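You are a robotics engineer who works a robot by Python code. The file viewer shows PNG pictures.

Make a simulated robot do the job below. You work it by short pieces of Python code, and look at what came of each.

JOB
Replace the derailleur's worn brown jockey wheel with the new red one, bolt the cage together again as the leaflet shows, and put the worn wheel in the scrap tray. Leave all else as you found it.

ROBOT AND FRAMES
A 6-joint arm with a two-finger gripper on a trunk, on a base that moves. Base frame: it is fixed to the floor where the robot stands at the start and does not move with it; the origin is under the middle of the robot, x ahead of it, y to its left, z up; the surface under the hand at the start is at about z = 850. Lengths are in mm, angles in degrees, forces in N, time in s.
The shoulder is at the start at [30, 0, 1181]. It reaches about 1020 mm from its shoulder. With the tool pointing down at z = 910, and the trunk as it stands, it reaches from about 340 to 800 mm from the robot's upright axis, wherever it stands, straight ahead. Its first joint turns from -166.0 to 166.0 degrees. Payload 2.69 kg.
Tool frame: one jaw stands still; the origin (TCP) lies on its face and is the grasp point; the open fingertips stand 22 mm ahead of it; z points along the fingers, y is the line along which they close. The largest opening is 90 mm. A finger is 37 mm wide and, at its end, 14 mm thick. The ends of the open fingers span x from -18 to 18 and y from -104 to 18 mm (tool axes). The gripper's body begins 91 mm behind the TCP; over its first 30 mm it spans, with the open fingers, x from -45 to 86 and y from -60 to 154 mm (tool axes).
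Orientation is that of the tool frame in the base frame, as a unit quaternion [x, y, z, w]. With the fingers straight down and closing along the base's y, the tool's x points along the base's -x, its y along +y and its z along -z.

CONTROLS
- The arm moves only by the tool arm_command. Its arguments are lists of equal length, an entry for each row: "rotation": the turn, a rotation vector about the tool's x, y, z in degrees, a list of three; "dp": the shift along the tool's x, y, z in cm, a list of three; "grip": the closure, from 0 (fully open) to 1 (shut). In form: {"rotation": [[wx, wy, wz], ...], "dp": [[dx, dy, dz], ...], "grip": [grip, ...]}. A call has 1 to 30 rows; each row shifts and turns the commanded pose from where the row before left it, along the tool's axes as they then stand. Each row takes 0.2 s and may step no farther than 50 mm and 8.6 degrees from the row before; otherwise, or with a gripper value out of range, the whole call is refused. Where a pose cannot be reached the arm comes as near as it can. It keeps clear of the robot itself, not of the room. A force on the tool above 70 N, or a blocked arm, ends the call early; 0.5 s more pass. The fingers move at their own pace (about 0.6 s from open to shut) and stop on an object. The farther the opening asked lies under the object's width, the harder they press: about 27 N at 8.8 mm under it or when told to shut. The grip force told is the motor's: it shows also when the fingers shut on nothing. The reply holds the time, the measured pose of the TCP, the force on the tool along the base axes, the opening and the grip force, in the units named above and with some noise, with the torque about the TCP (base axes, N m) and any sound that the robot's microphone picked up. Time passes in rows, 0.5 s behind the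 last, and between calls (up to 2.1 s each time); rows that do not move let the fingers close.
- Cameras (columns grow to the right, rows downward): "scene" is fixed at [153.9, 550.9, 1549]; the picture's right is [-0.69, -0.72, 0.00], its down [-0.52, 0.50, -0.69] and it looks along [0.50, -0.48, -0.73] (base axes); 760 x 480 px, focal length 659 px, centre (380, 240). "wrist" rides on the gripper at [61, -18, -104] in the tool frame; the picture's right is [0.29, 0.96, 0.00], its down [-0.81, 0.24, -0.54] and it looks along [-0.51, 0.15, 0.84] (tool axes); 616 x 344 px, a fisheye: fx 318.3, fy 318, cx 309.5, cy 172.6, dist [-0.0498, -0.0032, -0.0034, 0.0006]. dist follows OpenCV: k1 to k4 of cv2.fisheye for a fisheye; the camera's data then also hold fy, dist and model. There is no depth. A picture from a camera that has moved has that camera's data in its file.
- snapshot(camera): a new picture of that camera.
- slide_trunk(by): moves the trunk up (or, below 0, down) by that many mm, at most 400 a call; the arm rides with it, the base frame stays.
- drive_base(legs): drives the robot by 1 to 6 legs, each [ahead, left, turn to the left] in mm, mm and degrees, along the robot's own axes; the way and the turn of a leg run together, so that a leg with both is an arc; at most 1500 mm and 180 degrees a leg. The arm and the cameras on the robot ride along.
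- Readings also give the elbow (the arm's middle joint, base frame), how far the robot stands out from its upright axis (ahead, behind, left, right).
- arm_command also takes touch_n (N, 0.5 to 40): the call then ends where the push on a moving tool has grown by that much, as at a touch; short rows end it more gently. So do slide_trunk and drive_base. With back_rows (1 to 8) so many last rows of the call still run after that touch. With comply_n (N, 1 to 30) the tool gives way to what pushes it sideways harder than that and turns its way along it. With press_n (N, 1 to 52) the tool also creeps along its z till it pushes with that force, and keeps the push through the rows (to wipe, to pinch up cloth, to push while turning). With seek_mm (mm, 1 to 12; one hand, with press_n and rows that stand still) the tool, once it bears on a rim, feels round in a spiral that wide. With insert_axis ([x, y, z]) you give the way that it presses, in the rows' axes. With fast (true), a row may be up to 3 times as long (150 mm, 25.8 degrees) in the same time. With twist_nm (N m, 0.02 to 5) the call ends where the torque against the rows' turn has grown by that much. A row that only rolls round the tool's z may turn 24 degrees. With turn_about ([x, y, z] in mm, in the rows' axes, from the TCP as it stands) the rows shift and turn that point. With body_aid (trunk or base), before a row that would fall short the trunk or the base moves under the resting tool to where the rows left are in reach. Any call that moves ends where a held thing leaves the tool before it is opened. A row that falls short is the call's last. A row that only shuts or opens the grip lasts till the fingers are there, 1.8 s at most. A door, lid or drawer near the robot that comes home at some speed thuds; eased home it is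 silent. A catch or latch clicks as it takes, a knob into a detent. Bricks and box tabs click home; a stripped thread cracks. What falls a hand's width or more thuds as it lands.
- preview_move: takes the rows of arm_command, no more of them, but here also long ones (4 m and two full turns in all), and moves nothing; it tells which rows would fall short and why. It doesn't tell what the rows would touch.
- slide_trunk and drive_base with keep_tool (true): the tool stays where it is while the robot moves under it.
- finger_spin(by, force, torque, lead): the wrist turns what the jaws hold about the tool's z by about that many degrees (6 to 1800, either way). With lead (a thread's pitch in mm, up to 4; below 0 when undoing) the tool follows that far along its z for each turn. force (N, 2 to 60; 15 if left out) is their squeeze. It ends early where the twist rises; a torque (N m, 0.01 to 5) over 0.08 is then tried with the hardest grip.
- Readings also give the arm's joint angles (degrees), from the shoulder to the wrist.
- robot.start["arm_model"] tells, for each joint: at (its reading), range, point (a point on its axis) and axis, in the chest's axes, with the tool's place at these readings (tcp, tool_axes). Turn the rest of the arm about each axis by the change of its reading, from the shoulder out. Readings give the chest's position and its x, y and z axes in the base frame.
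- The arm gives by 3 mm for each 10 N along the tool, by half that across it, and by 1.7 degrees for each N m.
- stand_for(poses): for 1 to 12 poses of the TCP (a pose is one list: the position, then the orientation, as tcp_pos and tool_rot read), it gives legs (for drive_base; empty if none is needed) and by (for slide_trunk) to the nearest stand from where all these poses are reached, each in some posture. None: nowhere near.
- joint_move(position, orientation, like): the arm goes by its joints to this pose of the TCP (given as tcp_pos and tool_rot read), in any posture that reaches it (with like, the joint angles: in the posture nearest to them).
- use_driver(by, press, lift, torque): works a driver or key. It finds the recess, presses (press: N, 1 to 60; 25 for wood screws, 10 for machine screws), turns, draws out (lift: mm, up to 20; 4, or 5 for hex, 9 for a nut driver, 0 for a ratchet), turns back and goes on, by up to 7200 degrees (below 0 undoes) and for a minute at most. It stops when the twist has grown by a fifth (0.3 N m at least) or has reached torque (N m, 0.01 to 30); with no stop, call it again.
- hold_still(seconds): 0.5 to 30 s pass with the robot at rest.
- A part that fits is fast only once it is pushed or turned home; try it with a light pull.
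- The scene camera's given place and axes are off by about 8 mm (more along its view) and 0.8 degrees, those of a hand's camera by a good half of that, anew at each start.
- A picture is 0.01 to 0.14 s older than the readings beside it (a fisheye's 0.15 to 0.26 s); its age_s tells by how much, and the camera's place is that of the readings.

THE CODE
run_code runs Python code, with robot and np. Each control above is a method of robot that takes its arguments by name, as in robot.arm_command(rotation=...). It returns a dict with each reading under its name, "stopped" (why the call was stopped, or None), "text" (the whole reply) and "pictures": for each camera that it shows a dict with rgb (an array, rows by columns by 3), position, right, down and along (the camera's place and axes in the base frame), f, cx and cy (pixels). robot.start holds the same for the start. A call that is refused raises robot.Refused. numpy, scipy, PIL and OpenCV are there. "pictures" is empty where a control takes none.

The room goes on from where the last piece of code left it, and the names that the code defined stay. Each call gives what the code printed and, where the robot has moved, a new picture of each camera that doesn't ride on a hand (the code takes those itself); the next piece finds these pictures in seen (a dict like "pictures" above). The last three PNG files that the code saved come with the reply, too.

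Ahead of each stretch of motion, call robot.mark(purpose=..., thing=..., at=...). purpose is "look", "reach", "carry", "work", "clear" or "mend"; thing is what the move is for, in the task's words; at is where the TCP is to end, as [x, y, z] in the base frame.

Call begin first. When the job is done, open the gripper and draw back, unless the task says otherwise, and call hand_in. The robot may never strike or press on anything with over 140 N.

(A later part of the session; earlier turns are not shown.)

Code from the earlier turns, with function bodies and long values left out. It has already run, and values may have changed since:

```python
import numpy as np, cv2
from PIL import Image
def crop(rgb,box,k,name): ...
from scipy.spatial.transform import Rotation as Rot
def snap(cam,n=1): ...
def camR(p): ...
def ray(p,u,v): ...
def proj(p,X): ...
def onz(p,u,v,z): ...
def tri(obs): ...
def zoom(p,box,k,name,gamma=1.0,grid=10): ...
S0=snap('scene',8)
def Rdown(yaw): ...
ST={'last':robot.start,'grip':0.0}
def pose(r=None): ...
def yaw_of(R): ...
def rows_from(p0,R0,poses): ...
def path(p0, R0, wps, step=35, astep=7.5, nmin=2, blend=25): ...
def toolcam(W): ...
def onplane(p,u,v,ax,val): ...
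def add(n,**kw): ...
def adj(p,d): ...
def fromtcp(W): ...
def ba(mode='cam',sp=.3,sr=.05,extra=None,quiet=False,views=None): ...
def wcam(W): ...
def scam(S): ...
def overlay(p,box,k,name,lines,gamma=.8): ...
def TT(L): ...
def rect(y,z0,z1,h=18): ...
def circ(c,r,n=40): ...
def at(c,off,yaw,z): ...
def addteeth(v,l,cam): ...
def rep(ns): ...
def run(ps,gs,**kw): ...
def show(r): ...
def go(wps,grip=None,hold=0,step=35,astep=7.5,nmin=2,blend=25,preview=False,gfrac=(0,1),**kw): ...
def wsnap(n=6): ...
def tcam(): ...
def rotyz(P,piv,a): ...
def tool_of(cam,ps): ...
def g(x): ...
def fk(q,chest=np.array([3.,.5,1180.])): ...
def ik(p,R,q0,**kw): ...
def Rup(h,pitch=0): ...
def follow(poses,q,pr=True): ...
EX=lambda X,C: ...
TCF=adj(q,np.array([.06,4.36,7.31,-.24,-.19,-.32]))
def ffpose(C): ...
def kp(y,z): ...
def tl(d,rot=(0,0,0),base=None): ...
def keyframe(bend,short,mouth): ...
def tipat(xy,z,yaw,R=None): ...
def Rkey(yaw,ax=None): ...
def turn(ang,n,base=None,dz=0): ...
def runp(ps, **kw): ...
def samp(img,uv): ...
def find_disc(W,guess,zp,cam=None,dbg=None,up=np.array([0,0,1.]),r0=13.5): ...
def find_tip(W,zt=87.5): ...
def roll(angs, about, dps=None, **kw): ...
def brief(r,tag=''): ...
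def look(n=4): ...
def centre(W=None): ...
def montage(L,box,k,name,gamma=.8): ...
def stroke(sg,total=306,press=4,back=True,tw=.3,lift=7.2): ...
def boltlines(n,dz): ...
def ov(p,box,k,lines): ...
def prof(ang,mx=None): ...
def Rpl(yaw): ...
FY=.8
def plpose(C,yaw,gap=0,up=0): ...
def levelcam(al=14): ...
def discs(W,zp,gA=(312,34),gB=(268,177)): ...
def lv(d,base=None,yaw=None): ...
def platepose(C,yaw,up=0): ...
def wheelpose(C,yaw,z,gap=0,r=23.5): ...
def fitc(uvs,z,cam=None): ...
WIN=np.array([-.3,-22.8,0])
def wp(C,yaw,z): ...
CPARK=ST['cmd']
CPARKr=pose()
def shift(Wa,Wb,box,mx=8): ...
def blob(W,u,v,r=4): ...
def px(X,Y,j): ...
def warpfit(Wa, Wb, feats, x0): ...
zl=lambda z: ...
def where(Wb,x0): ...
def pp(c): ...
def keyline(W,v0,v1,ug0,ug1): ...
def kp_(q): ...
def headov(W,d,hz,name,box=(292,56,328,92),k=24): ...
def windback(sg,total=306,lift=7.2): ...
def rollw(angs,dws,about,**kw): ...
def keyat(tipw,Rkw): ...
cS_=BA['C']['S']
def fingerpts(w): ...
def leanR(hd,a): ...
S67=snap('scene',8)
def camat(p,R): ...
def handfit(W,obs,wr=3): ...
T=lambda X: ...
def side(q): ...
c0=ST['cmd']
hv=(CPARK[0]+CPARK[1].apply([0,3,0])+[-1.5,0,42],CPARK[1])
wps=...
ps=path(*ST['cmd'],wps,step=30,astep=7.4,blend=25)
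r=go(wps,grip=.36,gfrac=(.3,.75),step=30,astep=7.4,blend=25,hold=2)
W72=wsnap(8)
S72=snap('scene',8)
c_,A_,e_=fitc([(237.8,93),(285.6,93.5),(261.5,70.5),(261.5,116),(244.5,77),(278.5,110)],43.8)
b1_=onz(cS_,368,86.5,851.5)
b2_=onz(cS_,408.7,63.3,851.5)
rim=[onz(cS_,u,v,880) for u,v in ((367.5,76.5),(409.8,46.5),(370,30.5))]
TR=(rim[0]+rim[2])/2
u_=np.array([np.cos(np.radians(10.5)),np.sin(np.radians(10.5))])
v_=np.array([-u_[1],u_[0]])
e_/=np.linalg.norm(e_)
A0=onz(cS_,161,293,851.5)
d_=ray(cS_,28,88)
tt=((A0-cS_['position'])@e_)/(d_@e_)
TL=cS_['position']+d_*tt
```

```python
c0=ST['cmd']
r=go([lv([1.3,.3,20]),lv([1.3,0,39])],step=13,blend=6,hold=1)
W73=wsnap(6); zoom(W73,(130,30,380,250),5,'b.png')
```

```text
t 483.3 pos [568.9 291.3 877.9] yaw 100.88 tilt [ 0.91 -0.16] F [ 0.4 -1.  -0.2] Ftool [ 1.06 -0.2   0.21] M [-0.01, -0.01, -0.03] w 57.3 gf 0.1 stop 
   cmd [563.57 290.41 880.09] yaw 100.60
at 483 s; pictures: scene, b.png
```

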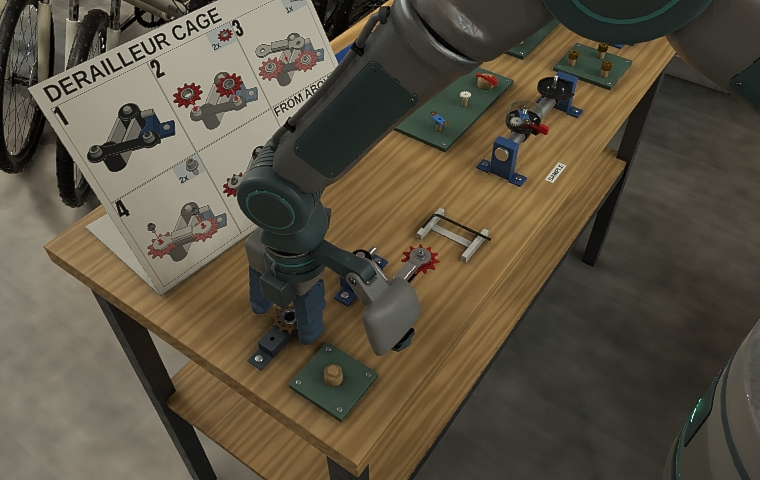

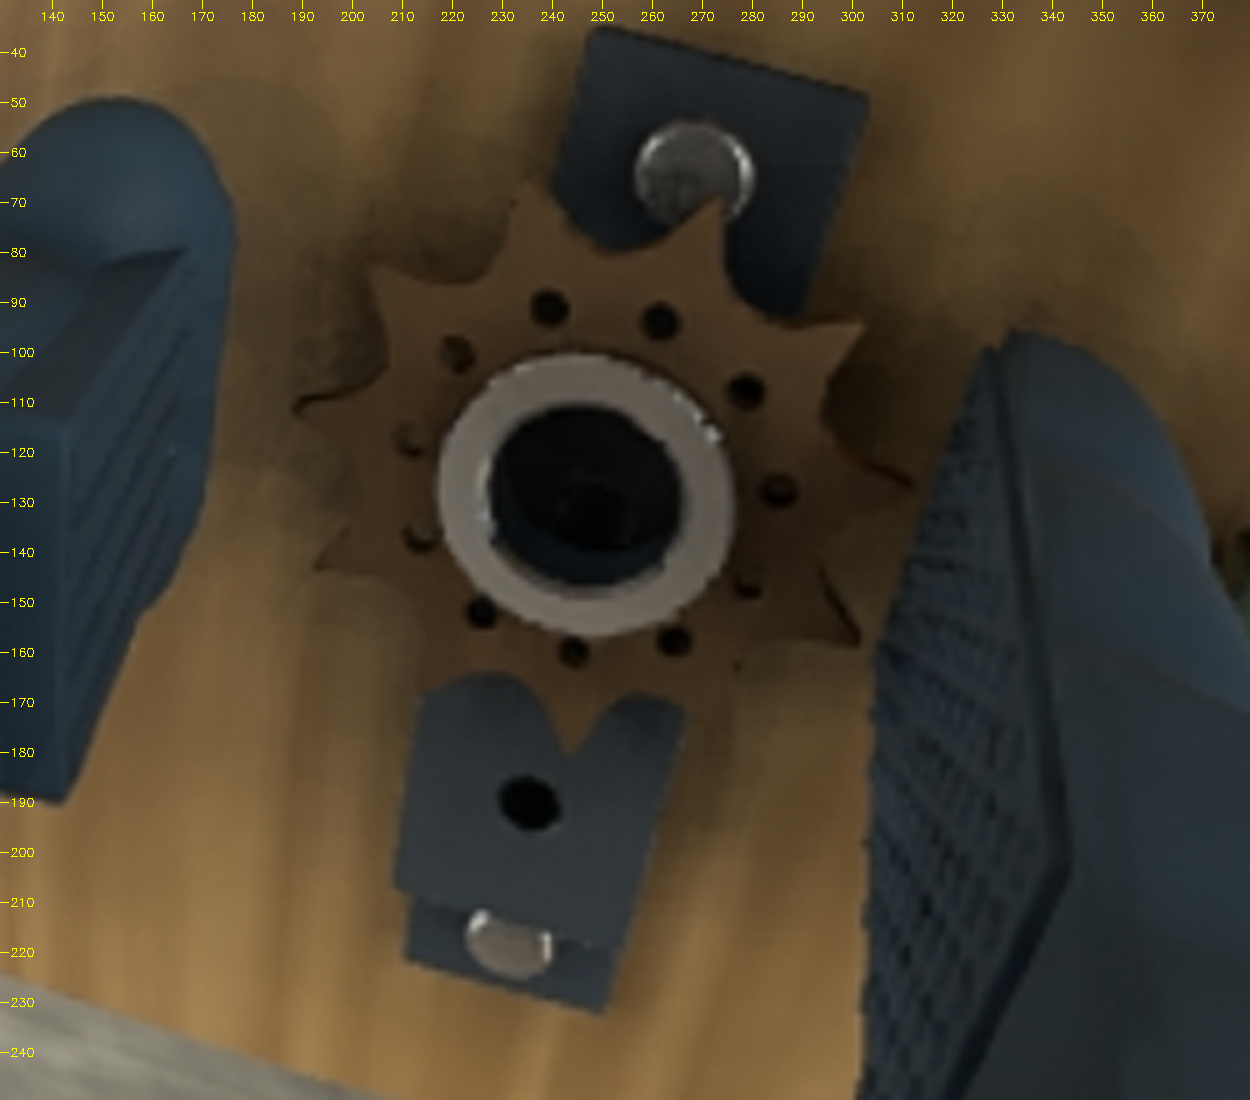

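```python
a0=tl([0,-1.2,0]); a1=tl([0,-2.4,0])
r=run([a0,a1,a1,a1],[.39,.53,.53,.53])
W74=wsnap(6); zoom(W74,(130,30,380,250),4,'b.png')
rim=[onz(cS_,u,v,876) for u,v in ((367.5,76.5),(409.8,46.5),(370,30.5))]; TR=(rim[0]+rim[2])/2; print(np.round(rim),TR)
u8=np.array([np.cos(np.radians(8)),np.sin(np.radians(8)),0]); v8=np.array([-u8[1],u8[0],0])
def Rtray(yaw,ln): return Rot.from_rotvec(-np.radians(ln)*v8)*Rdown(yaw)
for base in ((140,-190),(160,-260)):
  for ln in (6,12,18):
    R_=Rtray(158,ln); p_=np.r_[TR[:2],868]-R_.apply([0,-25,8]); q_=p_-np.r_[base,0]
    rot,dp=rows_from(*ST['cmd'],[(np.array([640,-20,1010.]),R_),(q_+[0,0,60],R_),(q_,R_)])
    print(base,ln,p_.round(0),np.hypot(*q_[:2]).round(0),robot.preview_move(rotation=rot,dp=dp,grip=[.53]*3)['text'][:250])
```

```text
t 484.2 pos [570.7 291.5 879.8] yaw 100.88 tilt [ 1.   -0.23] F [ 0.04  0.18 -0.44] Ftool [-0.17 -0.07  0.44] M [-0.01, -0.01, 0.02] w 48.3 gf 18.2 stop 
   cmd [565.93 290.85 880.09] yaw 100.60
[[ 910. -138.  876.]
 [ 926. -265.  876.]
 [1022. -251.  876.]] [ 965.91 -194.87  876.  ]
(140, -190) 6 [ 956. -218.  875.] 816.0 every row is in reach
(140, -190) 12 [ 955. -218.  873.] 816.0 every row is in reach
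(140, -190) 18 [ 955. -218.  872.] 815.0 every row is in reach
(160, -260) 6 [ 956. -218.  875.] 797.0 every row is in reach
(160, -260) 12 [ 955. -218.  873.] 796.0 every row is in reach
(160, -260) 18 [ 955. -218.  872.] 796.0 every row is in reach
at 484 s; pictures: scene, b.png
```

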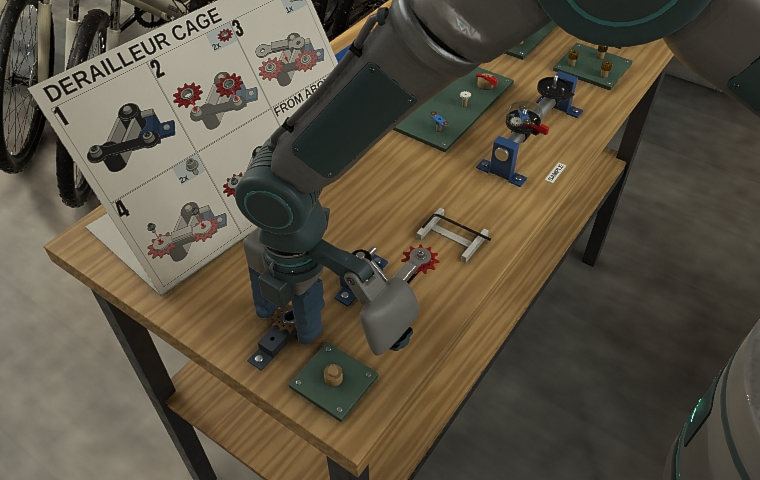

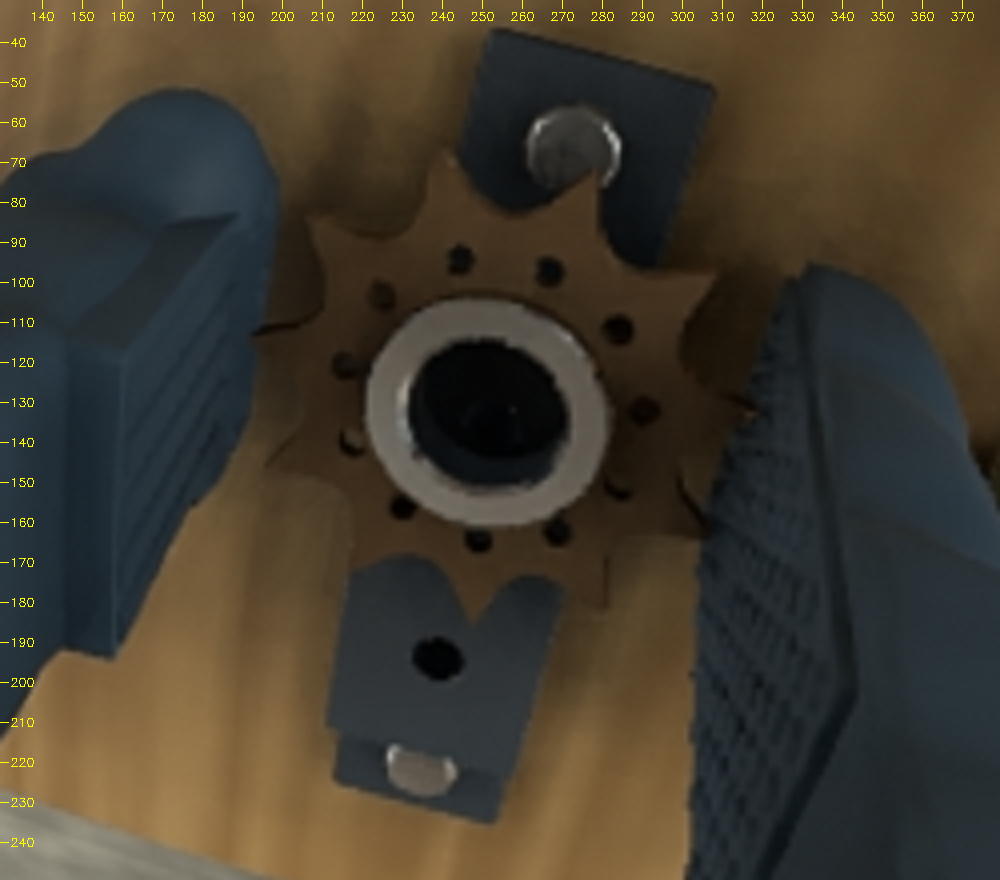

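```python
RT=Rtray(158,12); PT=np.r_[TR[:2],869]+v8*6-RT.apply([0,-25,8]); print(PT)
robot.mark(purpose='carry',thing='worn brown jockey wheel to the scrap tray',at=PT.tolist())
p0,R0=ST['cmd']
wps=[(p0+[0,0,45],R0),(np.array([575,265,985.]),Rtray(108,2)),(np.array([625,110,1015.]),Rtray(138,8)),(np.array([660,-15,1015.]),RT)]
r=go(wps,step=32,astep=7,blend=28,hold=0)
W75=wsnap(4); S75=snap('scene',4)
Image.fromarray(W75['rgb']).resize((1232,688),Image.BICUBIC).save('b.png'); print(r['text'])
```

```text
[ 954.33 -212.3   874.23]
t 488.4 pos [ 664.8  -12.2 1016.4] yaw 158.77 tilt [12.81  0.89] F [ 0.7  0.3 -0.2] Ftool [ 0.48 -0.51  0.36] M [0.01, 0.01, 0.02] w 48.3 gf 17.8 stop 
   cmd [ 660.  -15. 1015.] yaw 158.55
time_s: 488.4
tcp_pos: [664.8, -12.2, 1016.4]
tool_rot: [0.976, -0.188, 0.109, -0.029]
wrist_force: [0.7, 0.3, -0.2]
moment: [0.01, 0.01, 0.02]
gripper_width: 48.3
grasp_force: 17.8
joint angles: [1.6, 37.3, 0.0, 96.0, 2.6, 33.6, -161.8]
elbow: [306.5, -8.3, 1480.9]
joints allow a turn about the tool's z of: [330.0, -10.0]
trunk travel left (down, up): [-250.0, 290.0]
robot x, y, heading: [2.6, -0.5, -0.1]
stands out: [722.0, 270.0, 270.0, 270.0]
chest position: [4.5, -0.2, 1180.9]
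chest axes: [[1.0, 0.0, -0.0034], [0.0, 1.0, 0.0], [0.0034, 0.0, 1.0]]
at 488 s; pictures: scene, b.png
```

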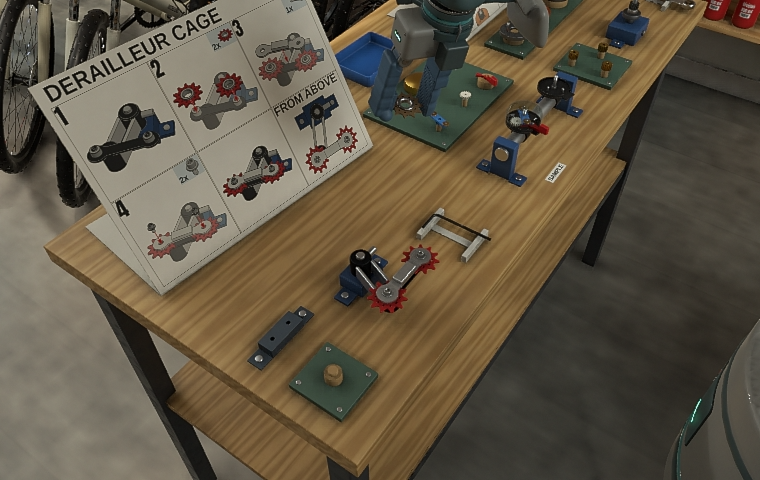

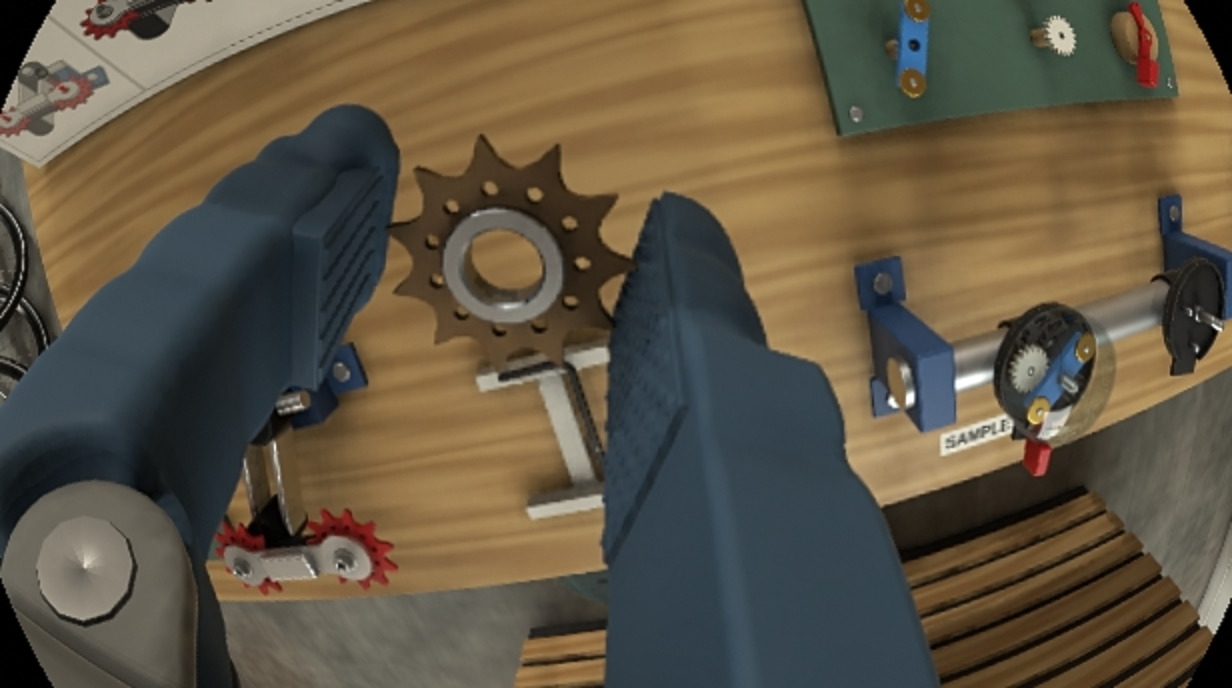

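```python
pb,Rb=pose()
r=robot.drive_base(legs=[[140,-190,0]]); ST['last']=r; print(r['text'])
pm,Rm=pose(r); ST['cmd']=(pm,Rm)
W76=wsnap(6); S76=snap('scene',6)
Image.fromarray(W76['rgb']).resize((1232,688),Image.BICUBIC).save('b.png')
```

```text
time_s: 490.8
tcp_pos: [803.7, -198.9, 1017.8]
tool_rot: [0.976, -0.187, 0.109, -0.034]
wrist_force: [0.0, -0.2, 0.4]
moment: [0.0, 0.0, -0.01]
gripper_width: 48.3
grasp_force: 17.8
joint angles: [1.8, 37.2, 0.0, 96.2, 3.4, 33.4, -162.5]
elbow: [445.1, -196.8, 1479.4]
trunk travel left (down, up): [-250.0, 290.0]
robot x, y, heading: [142.2, -189.1, -0.0]
stands out: [722.0, 270.0, 270.0, 270.0]
chest position: [143.7, -188.6, 1180.7]
chest axes: [[1.0, 0.0018, -0.0034], [-0.0018, 1.0, 0.0001], [0.0034, -0.0001, 1.0]]
at 491 s; pictures: scene, b.png
```

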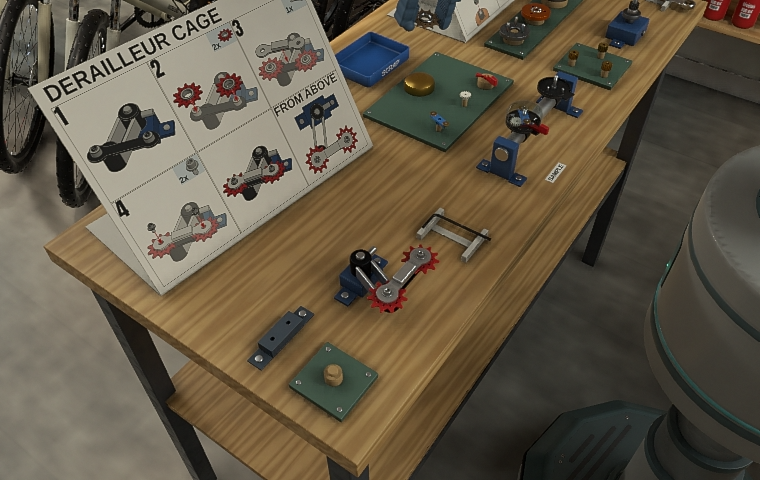

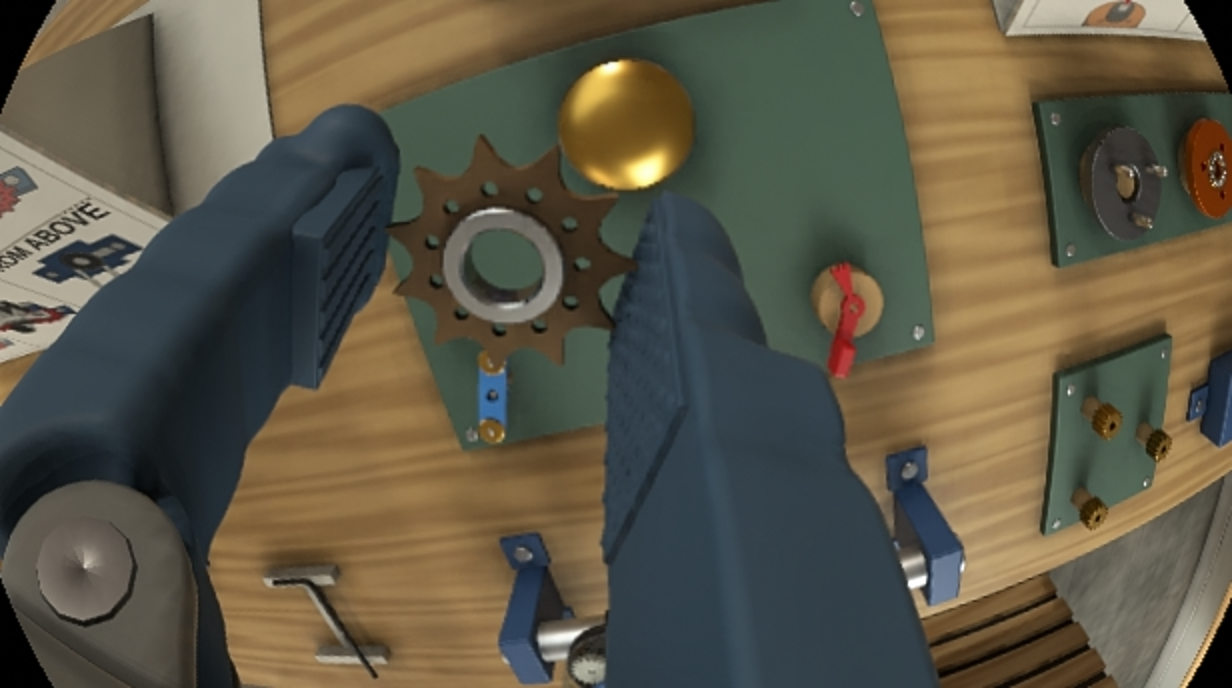

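```python
RT=Rtray(154,12); PT=np.r_[TR[:2],869]+v8*5-RT.apply([0,-25,8])
E2=np.linspace([888,-384.5,851.5],[1042,-357,1108],60); E1=np.linspace([784.5,-30,851.5],[941,-21,1108],60)
HB=np.array([[x,y,z] for x in (-38,38) for y in (100,154) for z in np.linspace(-91,-170,5)]+[[x,y,z] for x in (-45,86) for y in (-85,40) for z in np.linspace(-60,-170,5)],float)
hv=(PT+[-4,0,55],RT)
for p_,R_ in ((PT,RT),hv):
    X=p_+R_.apply(HB); print(p_.round(0),[np.linalg.norm(X[:,None]-E[None],axis=2).min().round(0) for E in (E1,E2)])
wps=[(hv[0]+[-35,0,42],RT),hv]
print(go(wps,preview=True,step=28,blend=25)); 
r=go(wps,step=28,blend=25,hold=2)
W77=wsnap(6); S77=snap('scene',6)
zoom(W77,(60,0,500,300),3,'b.png',grid=20); zoom(S77,(290,0,470,120),7,'a.png')
```

```text
[ 953. -213.  874.] [np.float64(99.0), np.float64(40.0)]
[ 949. -213.  929.] [np.float64(98.0), np.float64(71.0)]
every row is in reach
t 493.6 pos [ 947.6 -214.6  929.1] yaw 154.46 tilt [11.96  1.67] F [-0.13  0.46  0.06] Ftool [-0.31 -0.36 -0.07] M [0.03, -0.04, 0.01] w 48.3 gf 17.2 stop 
   cmd [ 948.91 -212.58  928.92] yaw 154.58
at 494 s; pictures: scene, b.png, a.png
```

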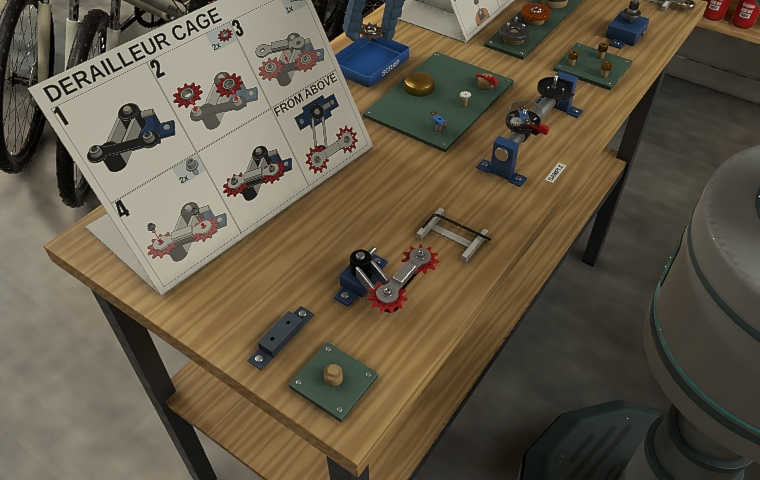

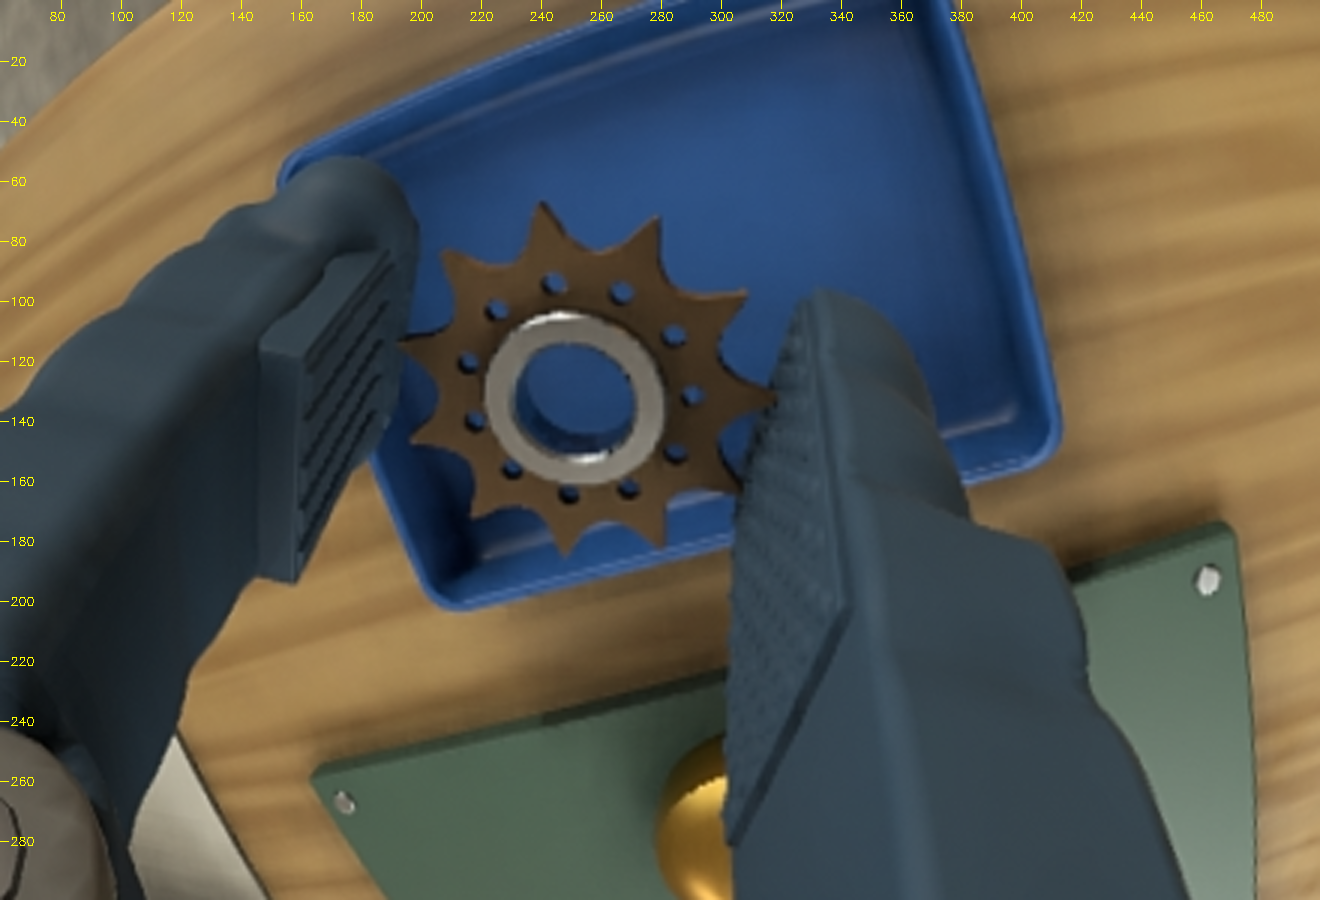

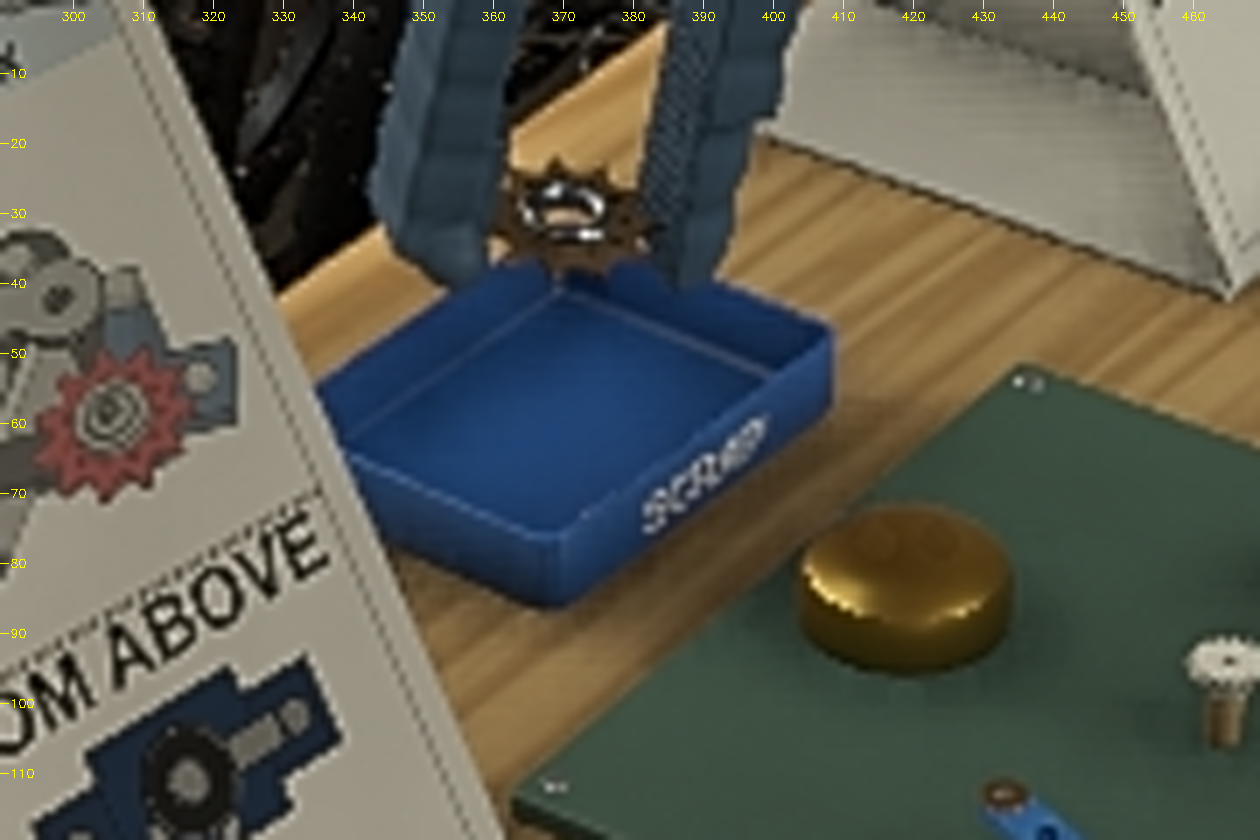

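```python
cw=camat(*pose())
for nm,(a_,b_) in dict(nearleft=((205,204),(367.5,76.5)),nearright=((415,152),(409.8,46.5)),plateL=((163,257),(362.5,113.5)),plateR=((471,172),(436,51))).items():
    print(nm,tri([(cw,*a_),(cS_,*b_)]))
walls=dict(near=[(230,198),(290,183),(395,157)],right=[(412,130),(398,70),(381,10)],far=[(170,45),(210,28),(255,10)],left=[(184,155),(200,193)])
for k_,pts_ in walls.items():
    X=np.array([onz(cw,u,v,876) for u,v in pts_]); print(k_,(X@u8).round(0),(X@v8).round(0))
Fq=np.array([[x,y,z] for x in (-17,17) for y,z in ((3,22),(17,20),(20,0),(-51,15),(-62,21),(-73,10),(-76,0))]+[[25*np.cos(a),-21+25*np.sin(a),9] for a in np.linspace(0,6.28,12)],float)
X=pose()[0]+pose()[1].apply(Fq); print('hand',(X@u8).min().round(0),(X@u8).max().round(0),(X@v8).min().round(0),(X@v8).max().round(0),'low',X[:,2].min().round(1),X[:14,2].round(0),X[14:,2].min())
```

```text
nearleft (array([ 909. , -139.7,  875.7]), [array([-1.8, -1.2]), array([0.7, 0. ])])
nearright (array([ 925.6, -265.7,  876.3]), [array([-1.5, -0.9]), array([ 0.5, -0.2])])
plateL (array([855.4, -74.9, 855.9]), [array([-0.1, -0.1]), array([0.1, 0. ])])
plateR (array([ 899.8, -310.9,  857.4]), [array([0.9, 0.5]), array([-0.3,  0.2])])
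near [880. 879. 879.] [-284. -321. -381.]
right [891. 924. 957.] [-394. -394. -394.]
far [976. 975. 975.] [-281. -306. -333.]
left [913. 887.] [-266. -266.]
hand 884.0 964.0 -370.0 -272.0 low 904.3 [904. 905. 924. 917. 913. 925. 935. 910. 911. 930. 923. 919. 931. 941.] 917.6938242922198
at 494 s; pictures: none, as the robot has not moved
```

```python
p0,R0=ST['cmd']; dl=u8*2.8+v8*-9
ps=[(p0+dl*min(1,z/20)-[0,0,z],R0) for z in (5,13,22,31,38,43,46,48)]+[]
ps+=[ps[-1]]
r=run(ps,.53,touch_n=3)
W78=wsnap(6); S78=snap('scene',6)
zoom(W78,(60,0,500,300),3,'b.png',grid=20); zoom(S78,(290,0,470,120),7,'a.png')
```

```text
t 496.1 pos [ 952.9 -223.6  882.1] yaw 154.46 tilt [11.96  1.67] F [ 1.  -0.4 -0.8] Ftool [0.92 0.02 0.98] M [-0.01, 0.02, 0.04] w 48.3 gf 17.7 stop 
   cmd [ 952.94 -221.1   880.92] yaw 154.58
at 496 s; pictures: scene, b.png, a.png
```

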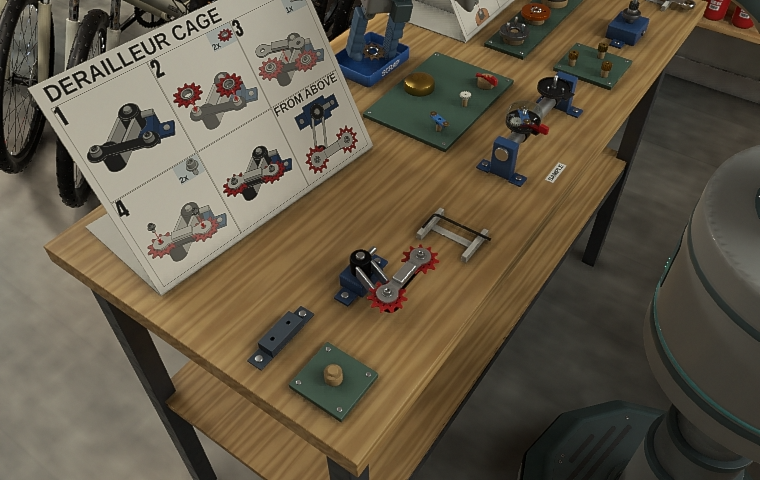

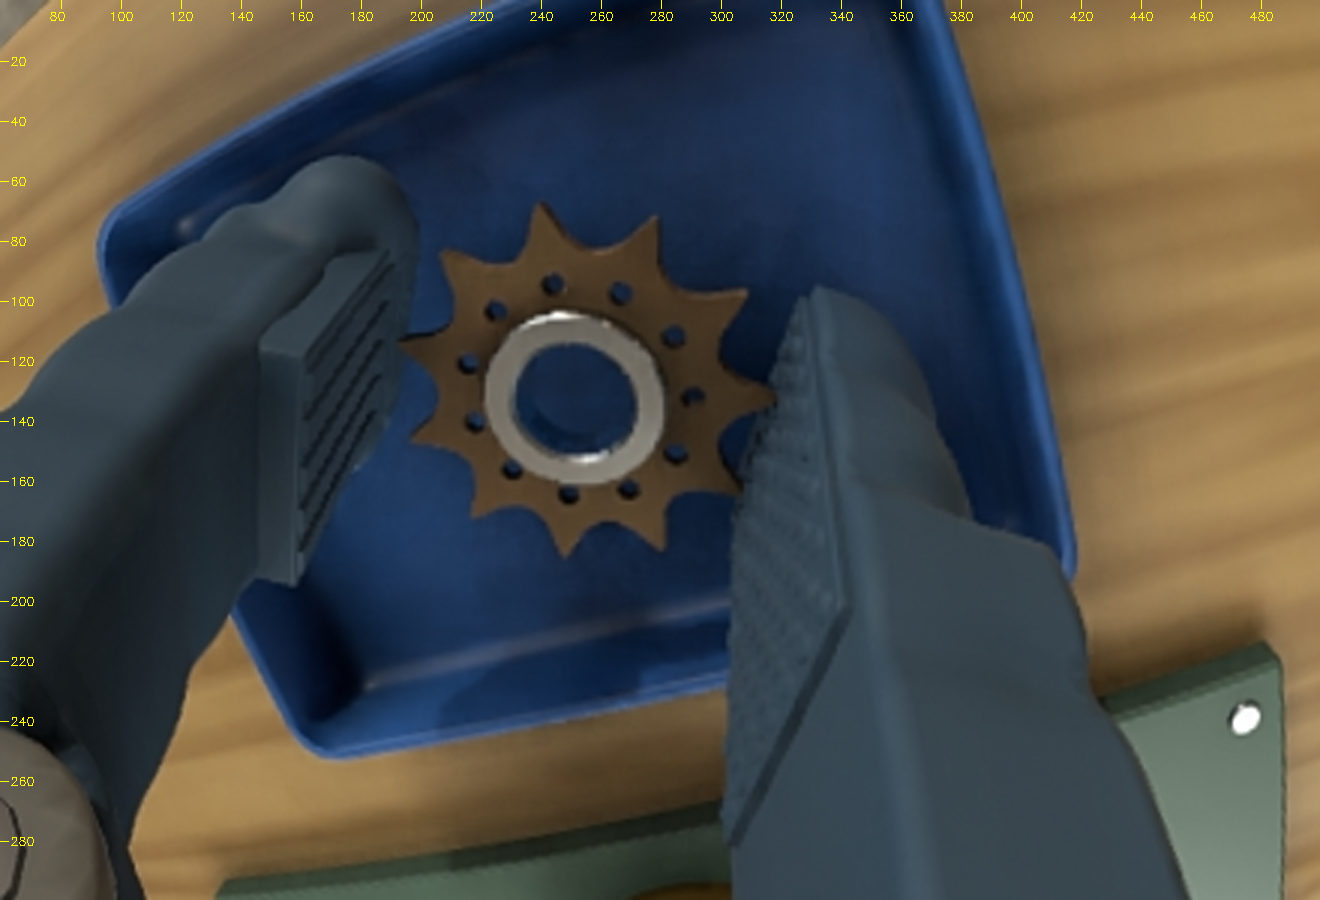

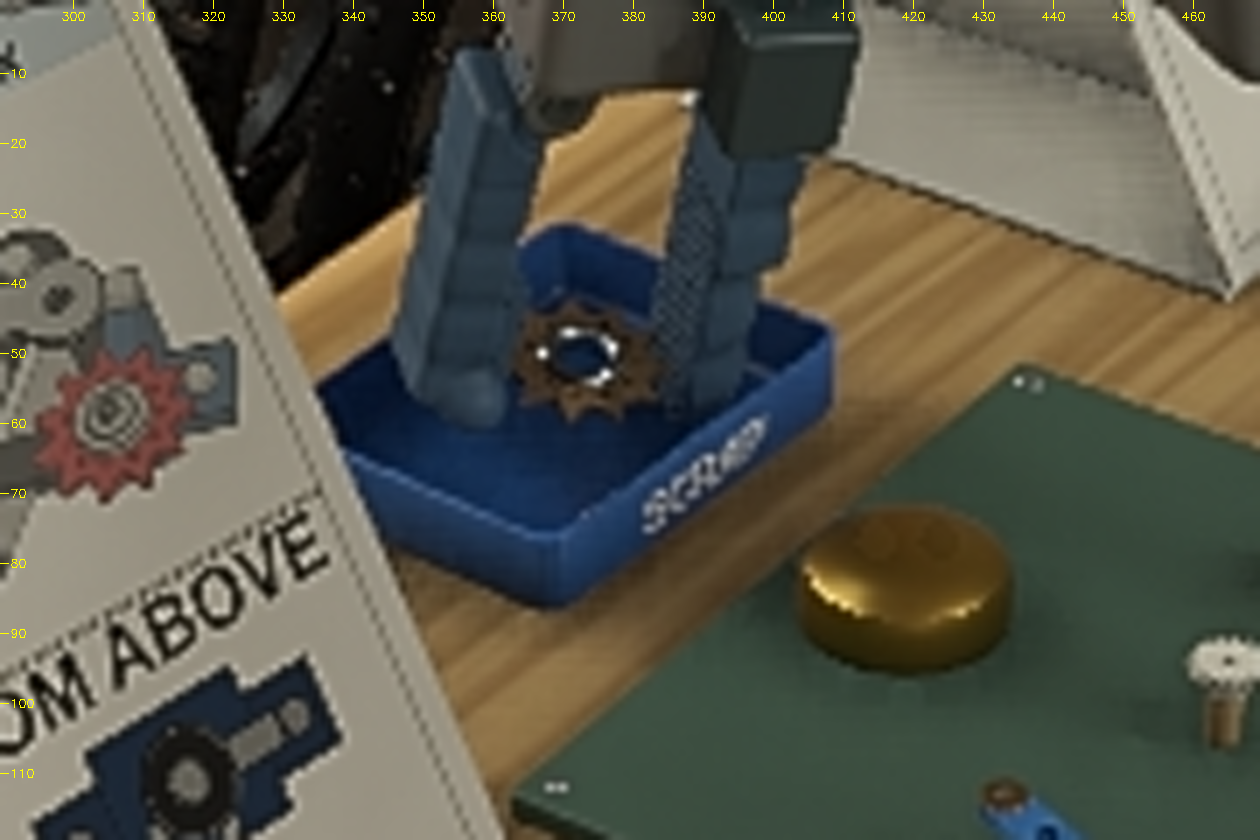

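```python
c0=ST['cmd']; end=(np.array([770,-200,1045.]),c0[1])
robot.mark(purpose='clear',thing='worn brown jockey wheel (in the scrap tray)',at=end[0].tolist())
r=run([c0,c0,c0],[.39,.39,.39],quiet=True); brief(r)
a0=(c0[0]+c0[1].apply([0,1,0])+[0,0,4],c0[1]); 
wps=[(a0[0]+[-2,0,48],c0[1]),(np.array([900,-213,1000.]),c0[1]),end]
ps=[a0]+path(*a0,wps,step=26,blend=20); n=len(ps)
gs=[float(.39*(1-np.clip((p_[2]-935)/90,0,1))) for p_,R_ in ps]
r=run(ps+[ps[-1]],gs+[0.])
SF=snap('scene',10); WF=wsnap(6)
Image.fromarray(SF['rgb']).resize((1520,960),Image.BICUBIC).save('a.png')
montage([SF,S0],(340,195,500,325),6,'b.png'); montage([SF,S0],(320,15,430,100),8,'c.png')
```

```text
t 497 z 881.7 yaw 154 tilt [11.9  1.7] F [-0.5, 0.2, -0.2] Mz -0.01 w 55.4  []
t 500.3 pos [ 770.1 -202.4 1046.4] yaw 154.31 tilt [11.95  1.54] F [-0.2  0.  -0.8] Ftool [-0.32  0.18  0.74] M [0.02, 0.0, 0.0] w 89.9 gf 0.1 stop 
   cmd [ 770. -200. 1045.] yaw 154.58
at 500 s; pictures: scene, a.png, b.png, c.png
```

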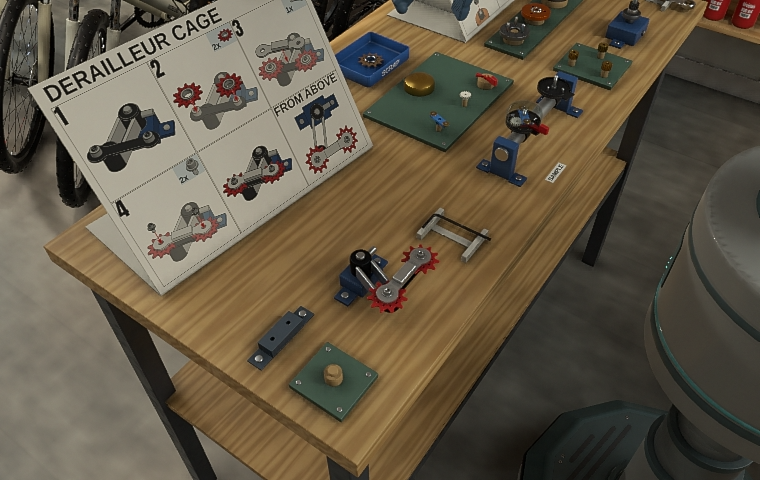

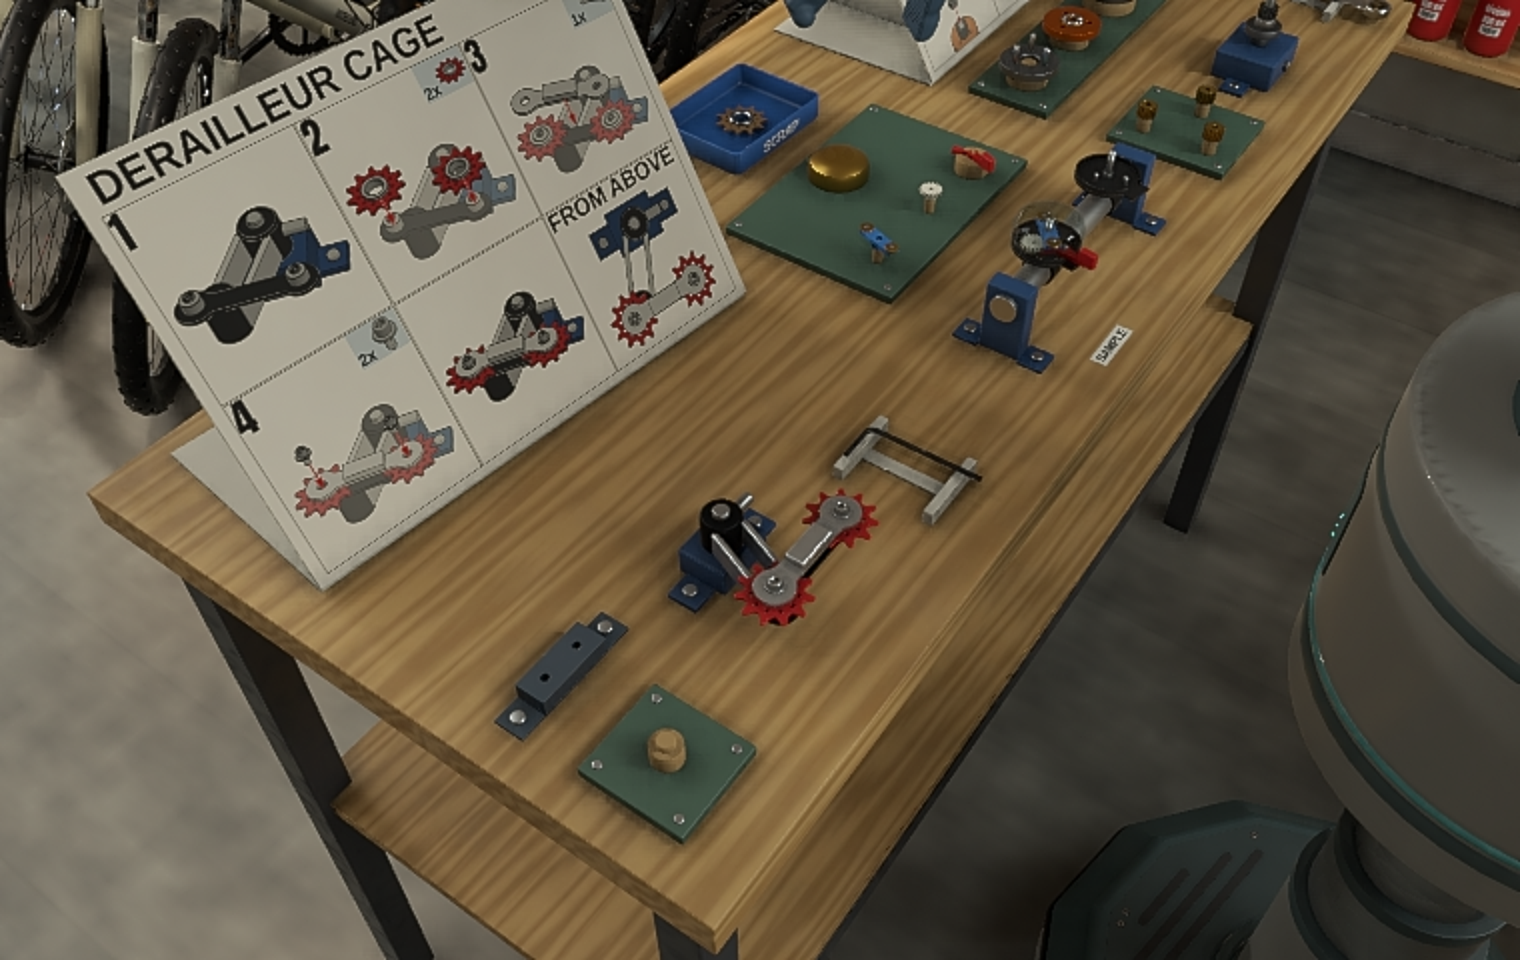

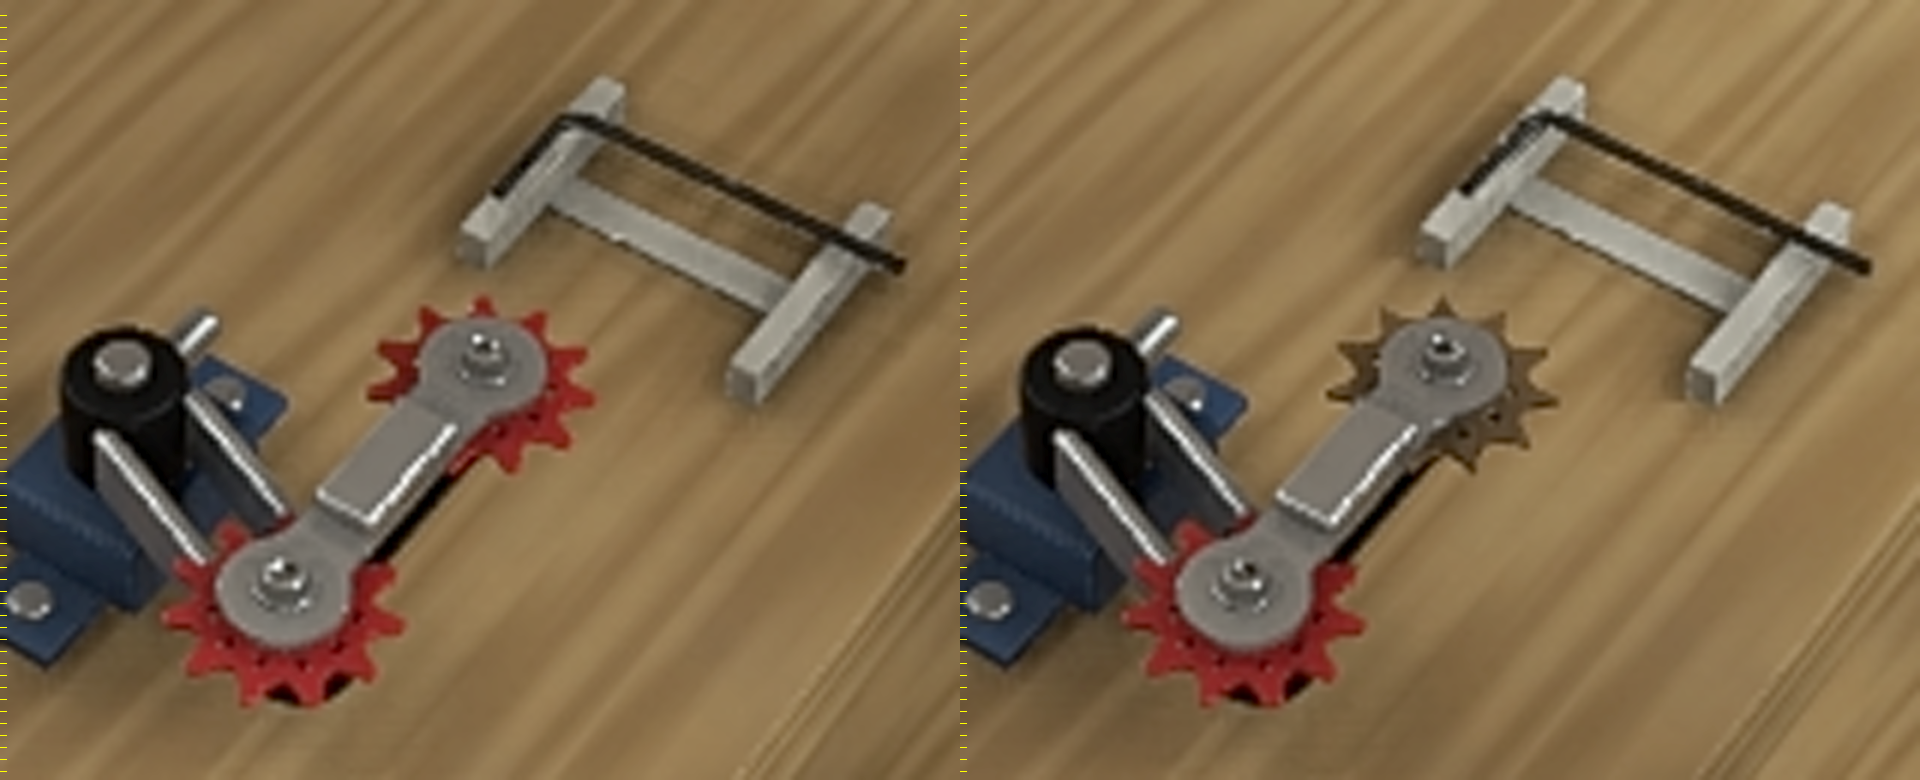

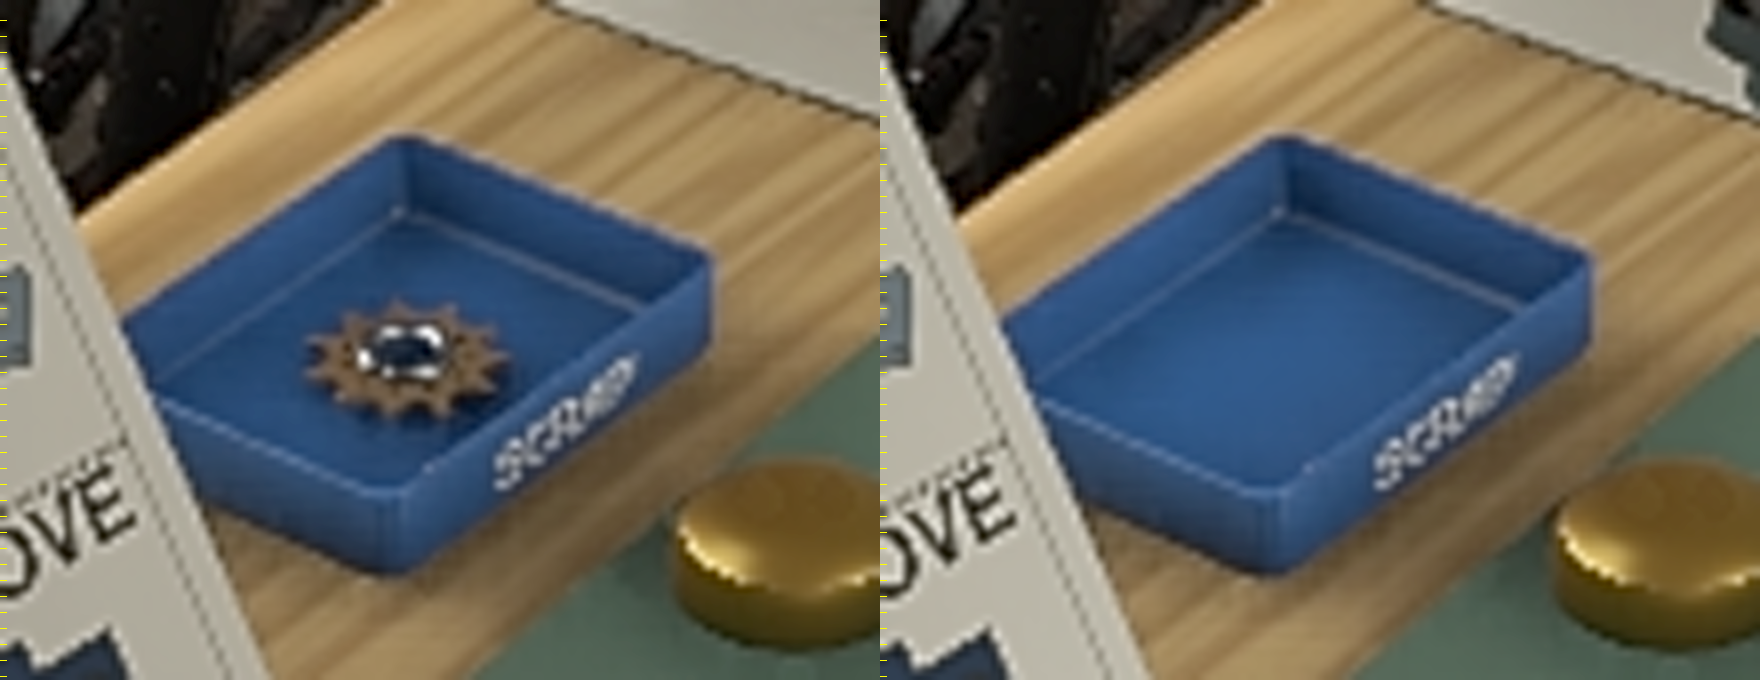

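Request:
hand_in()

```text
Handed in.
```

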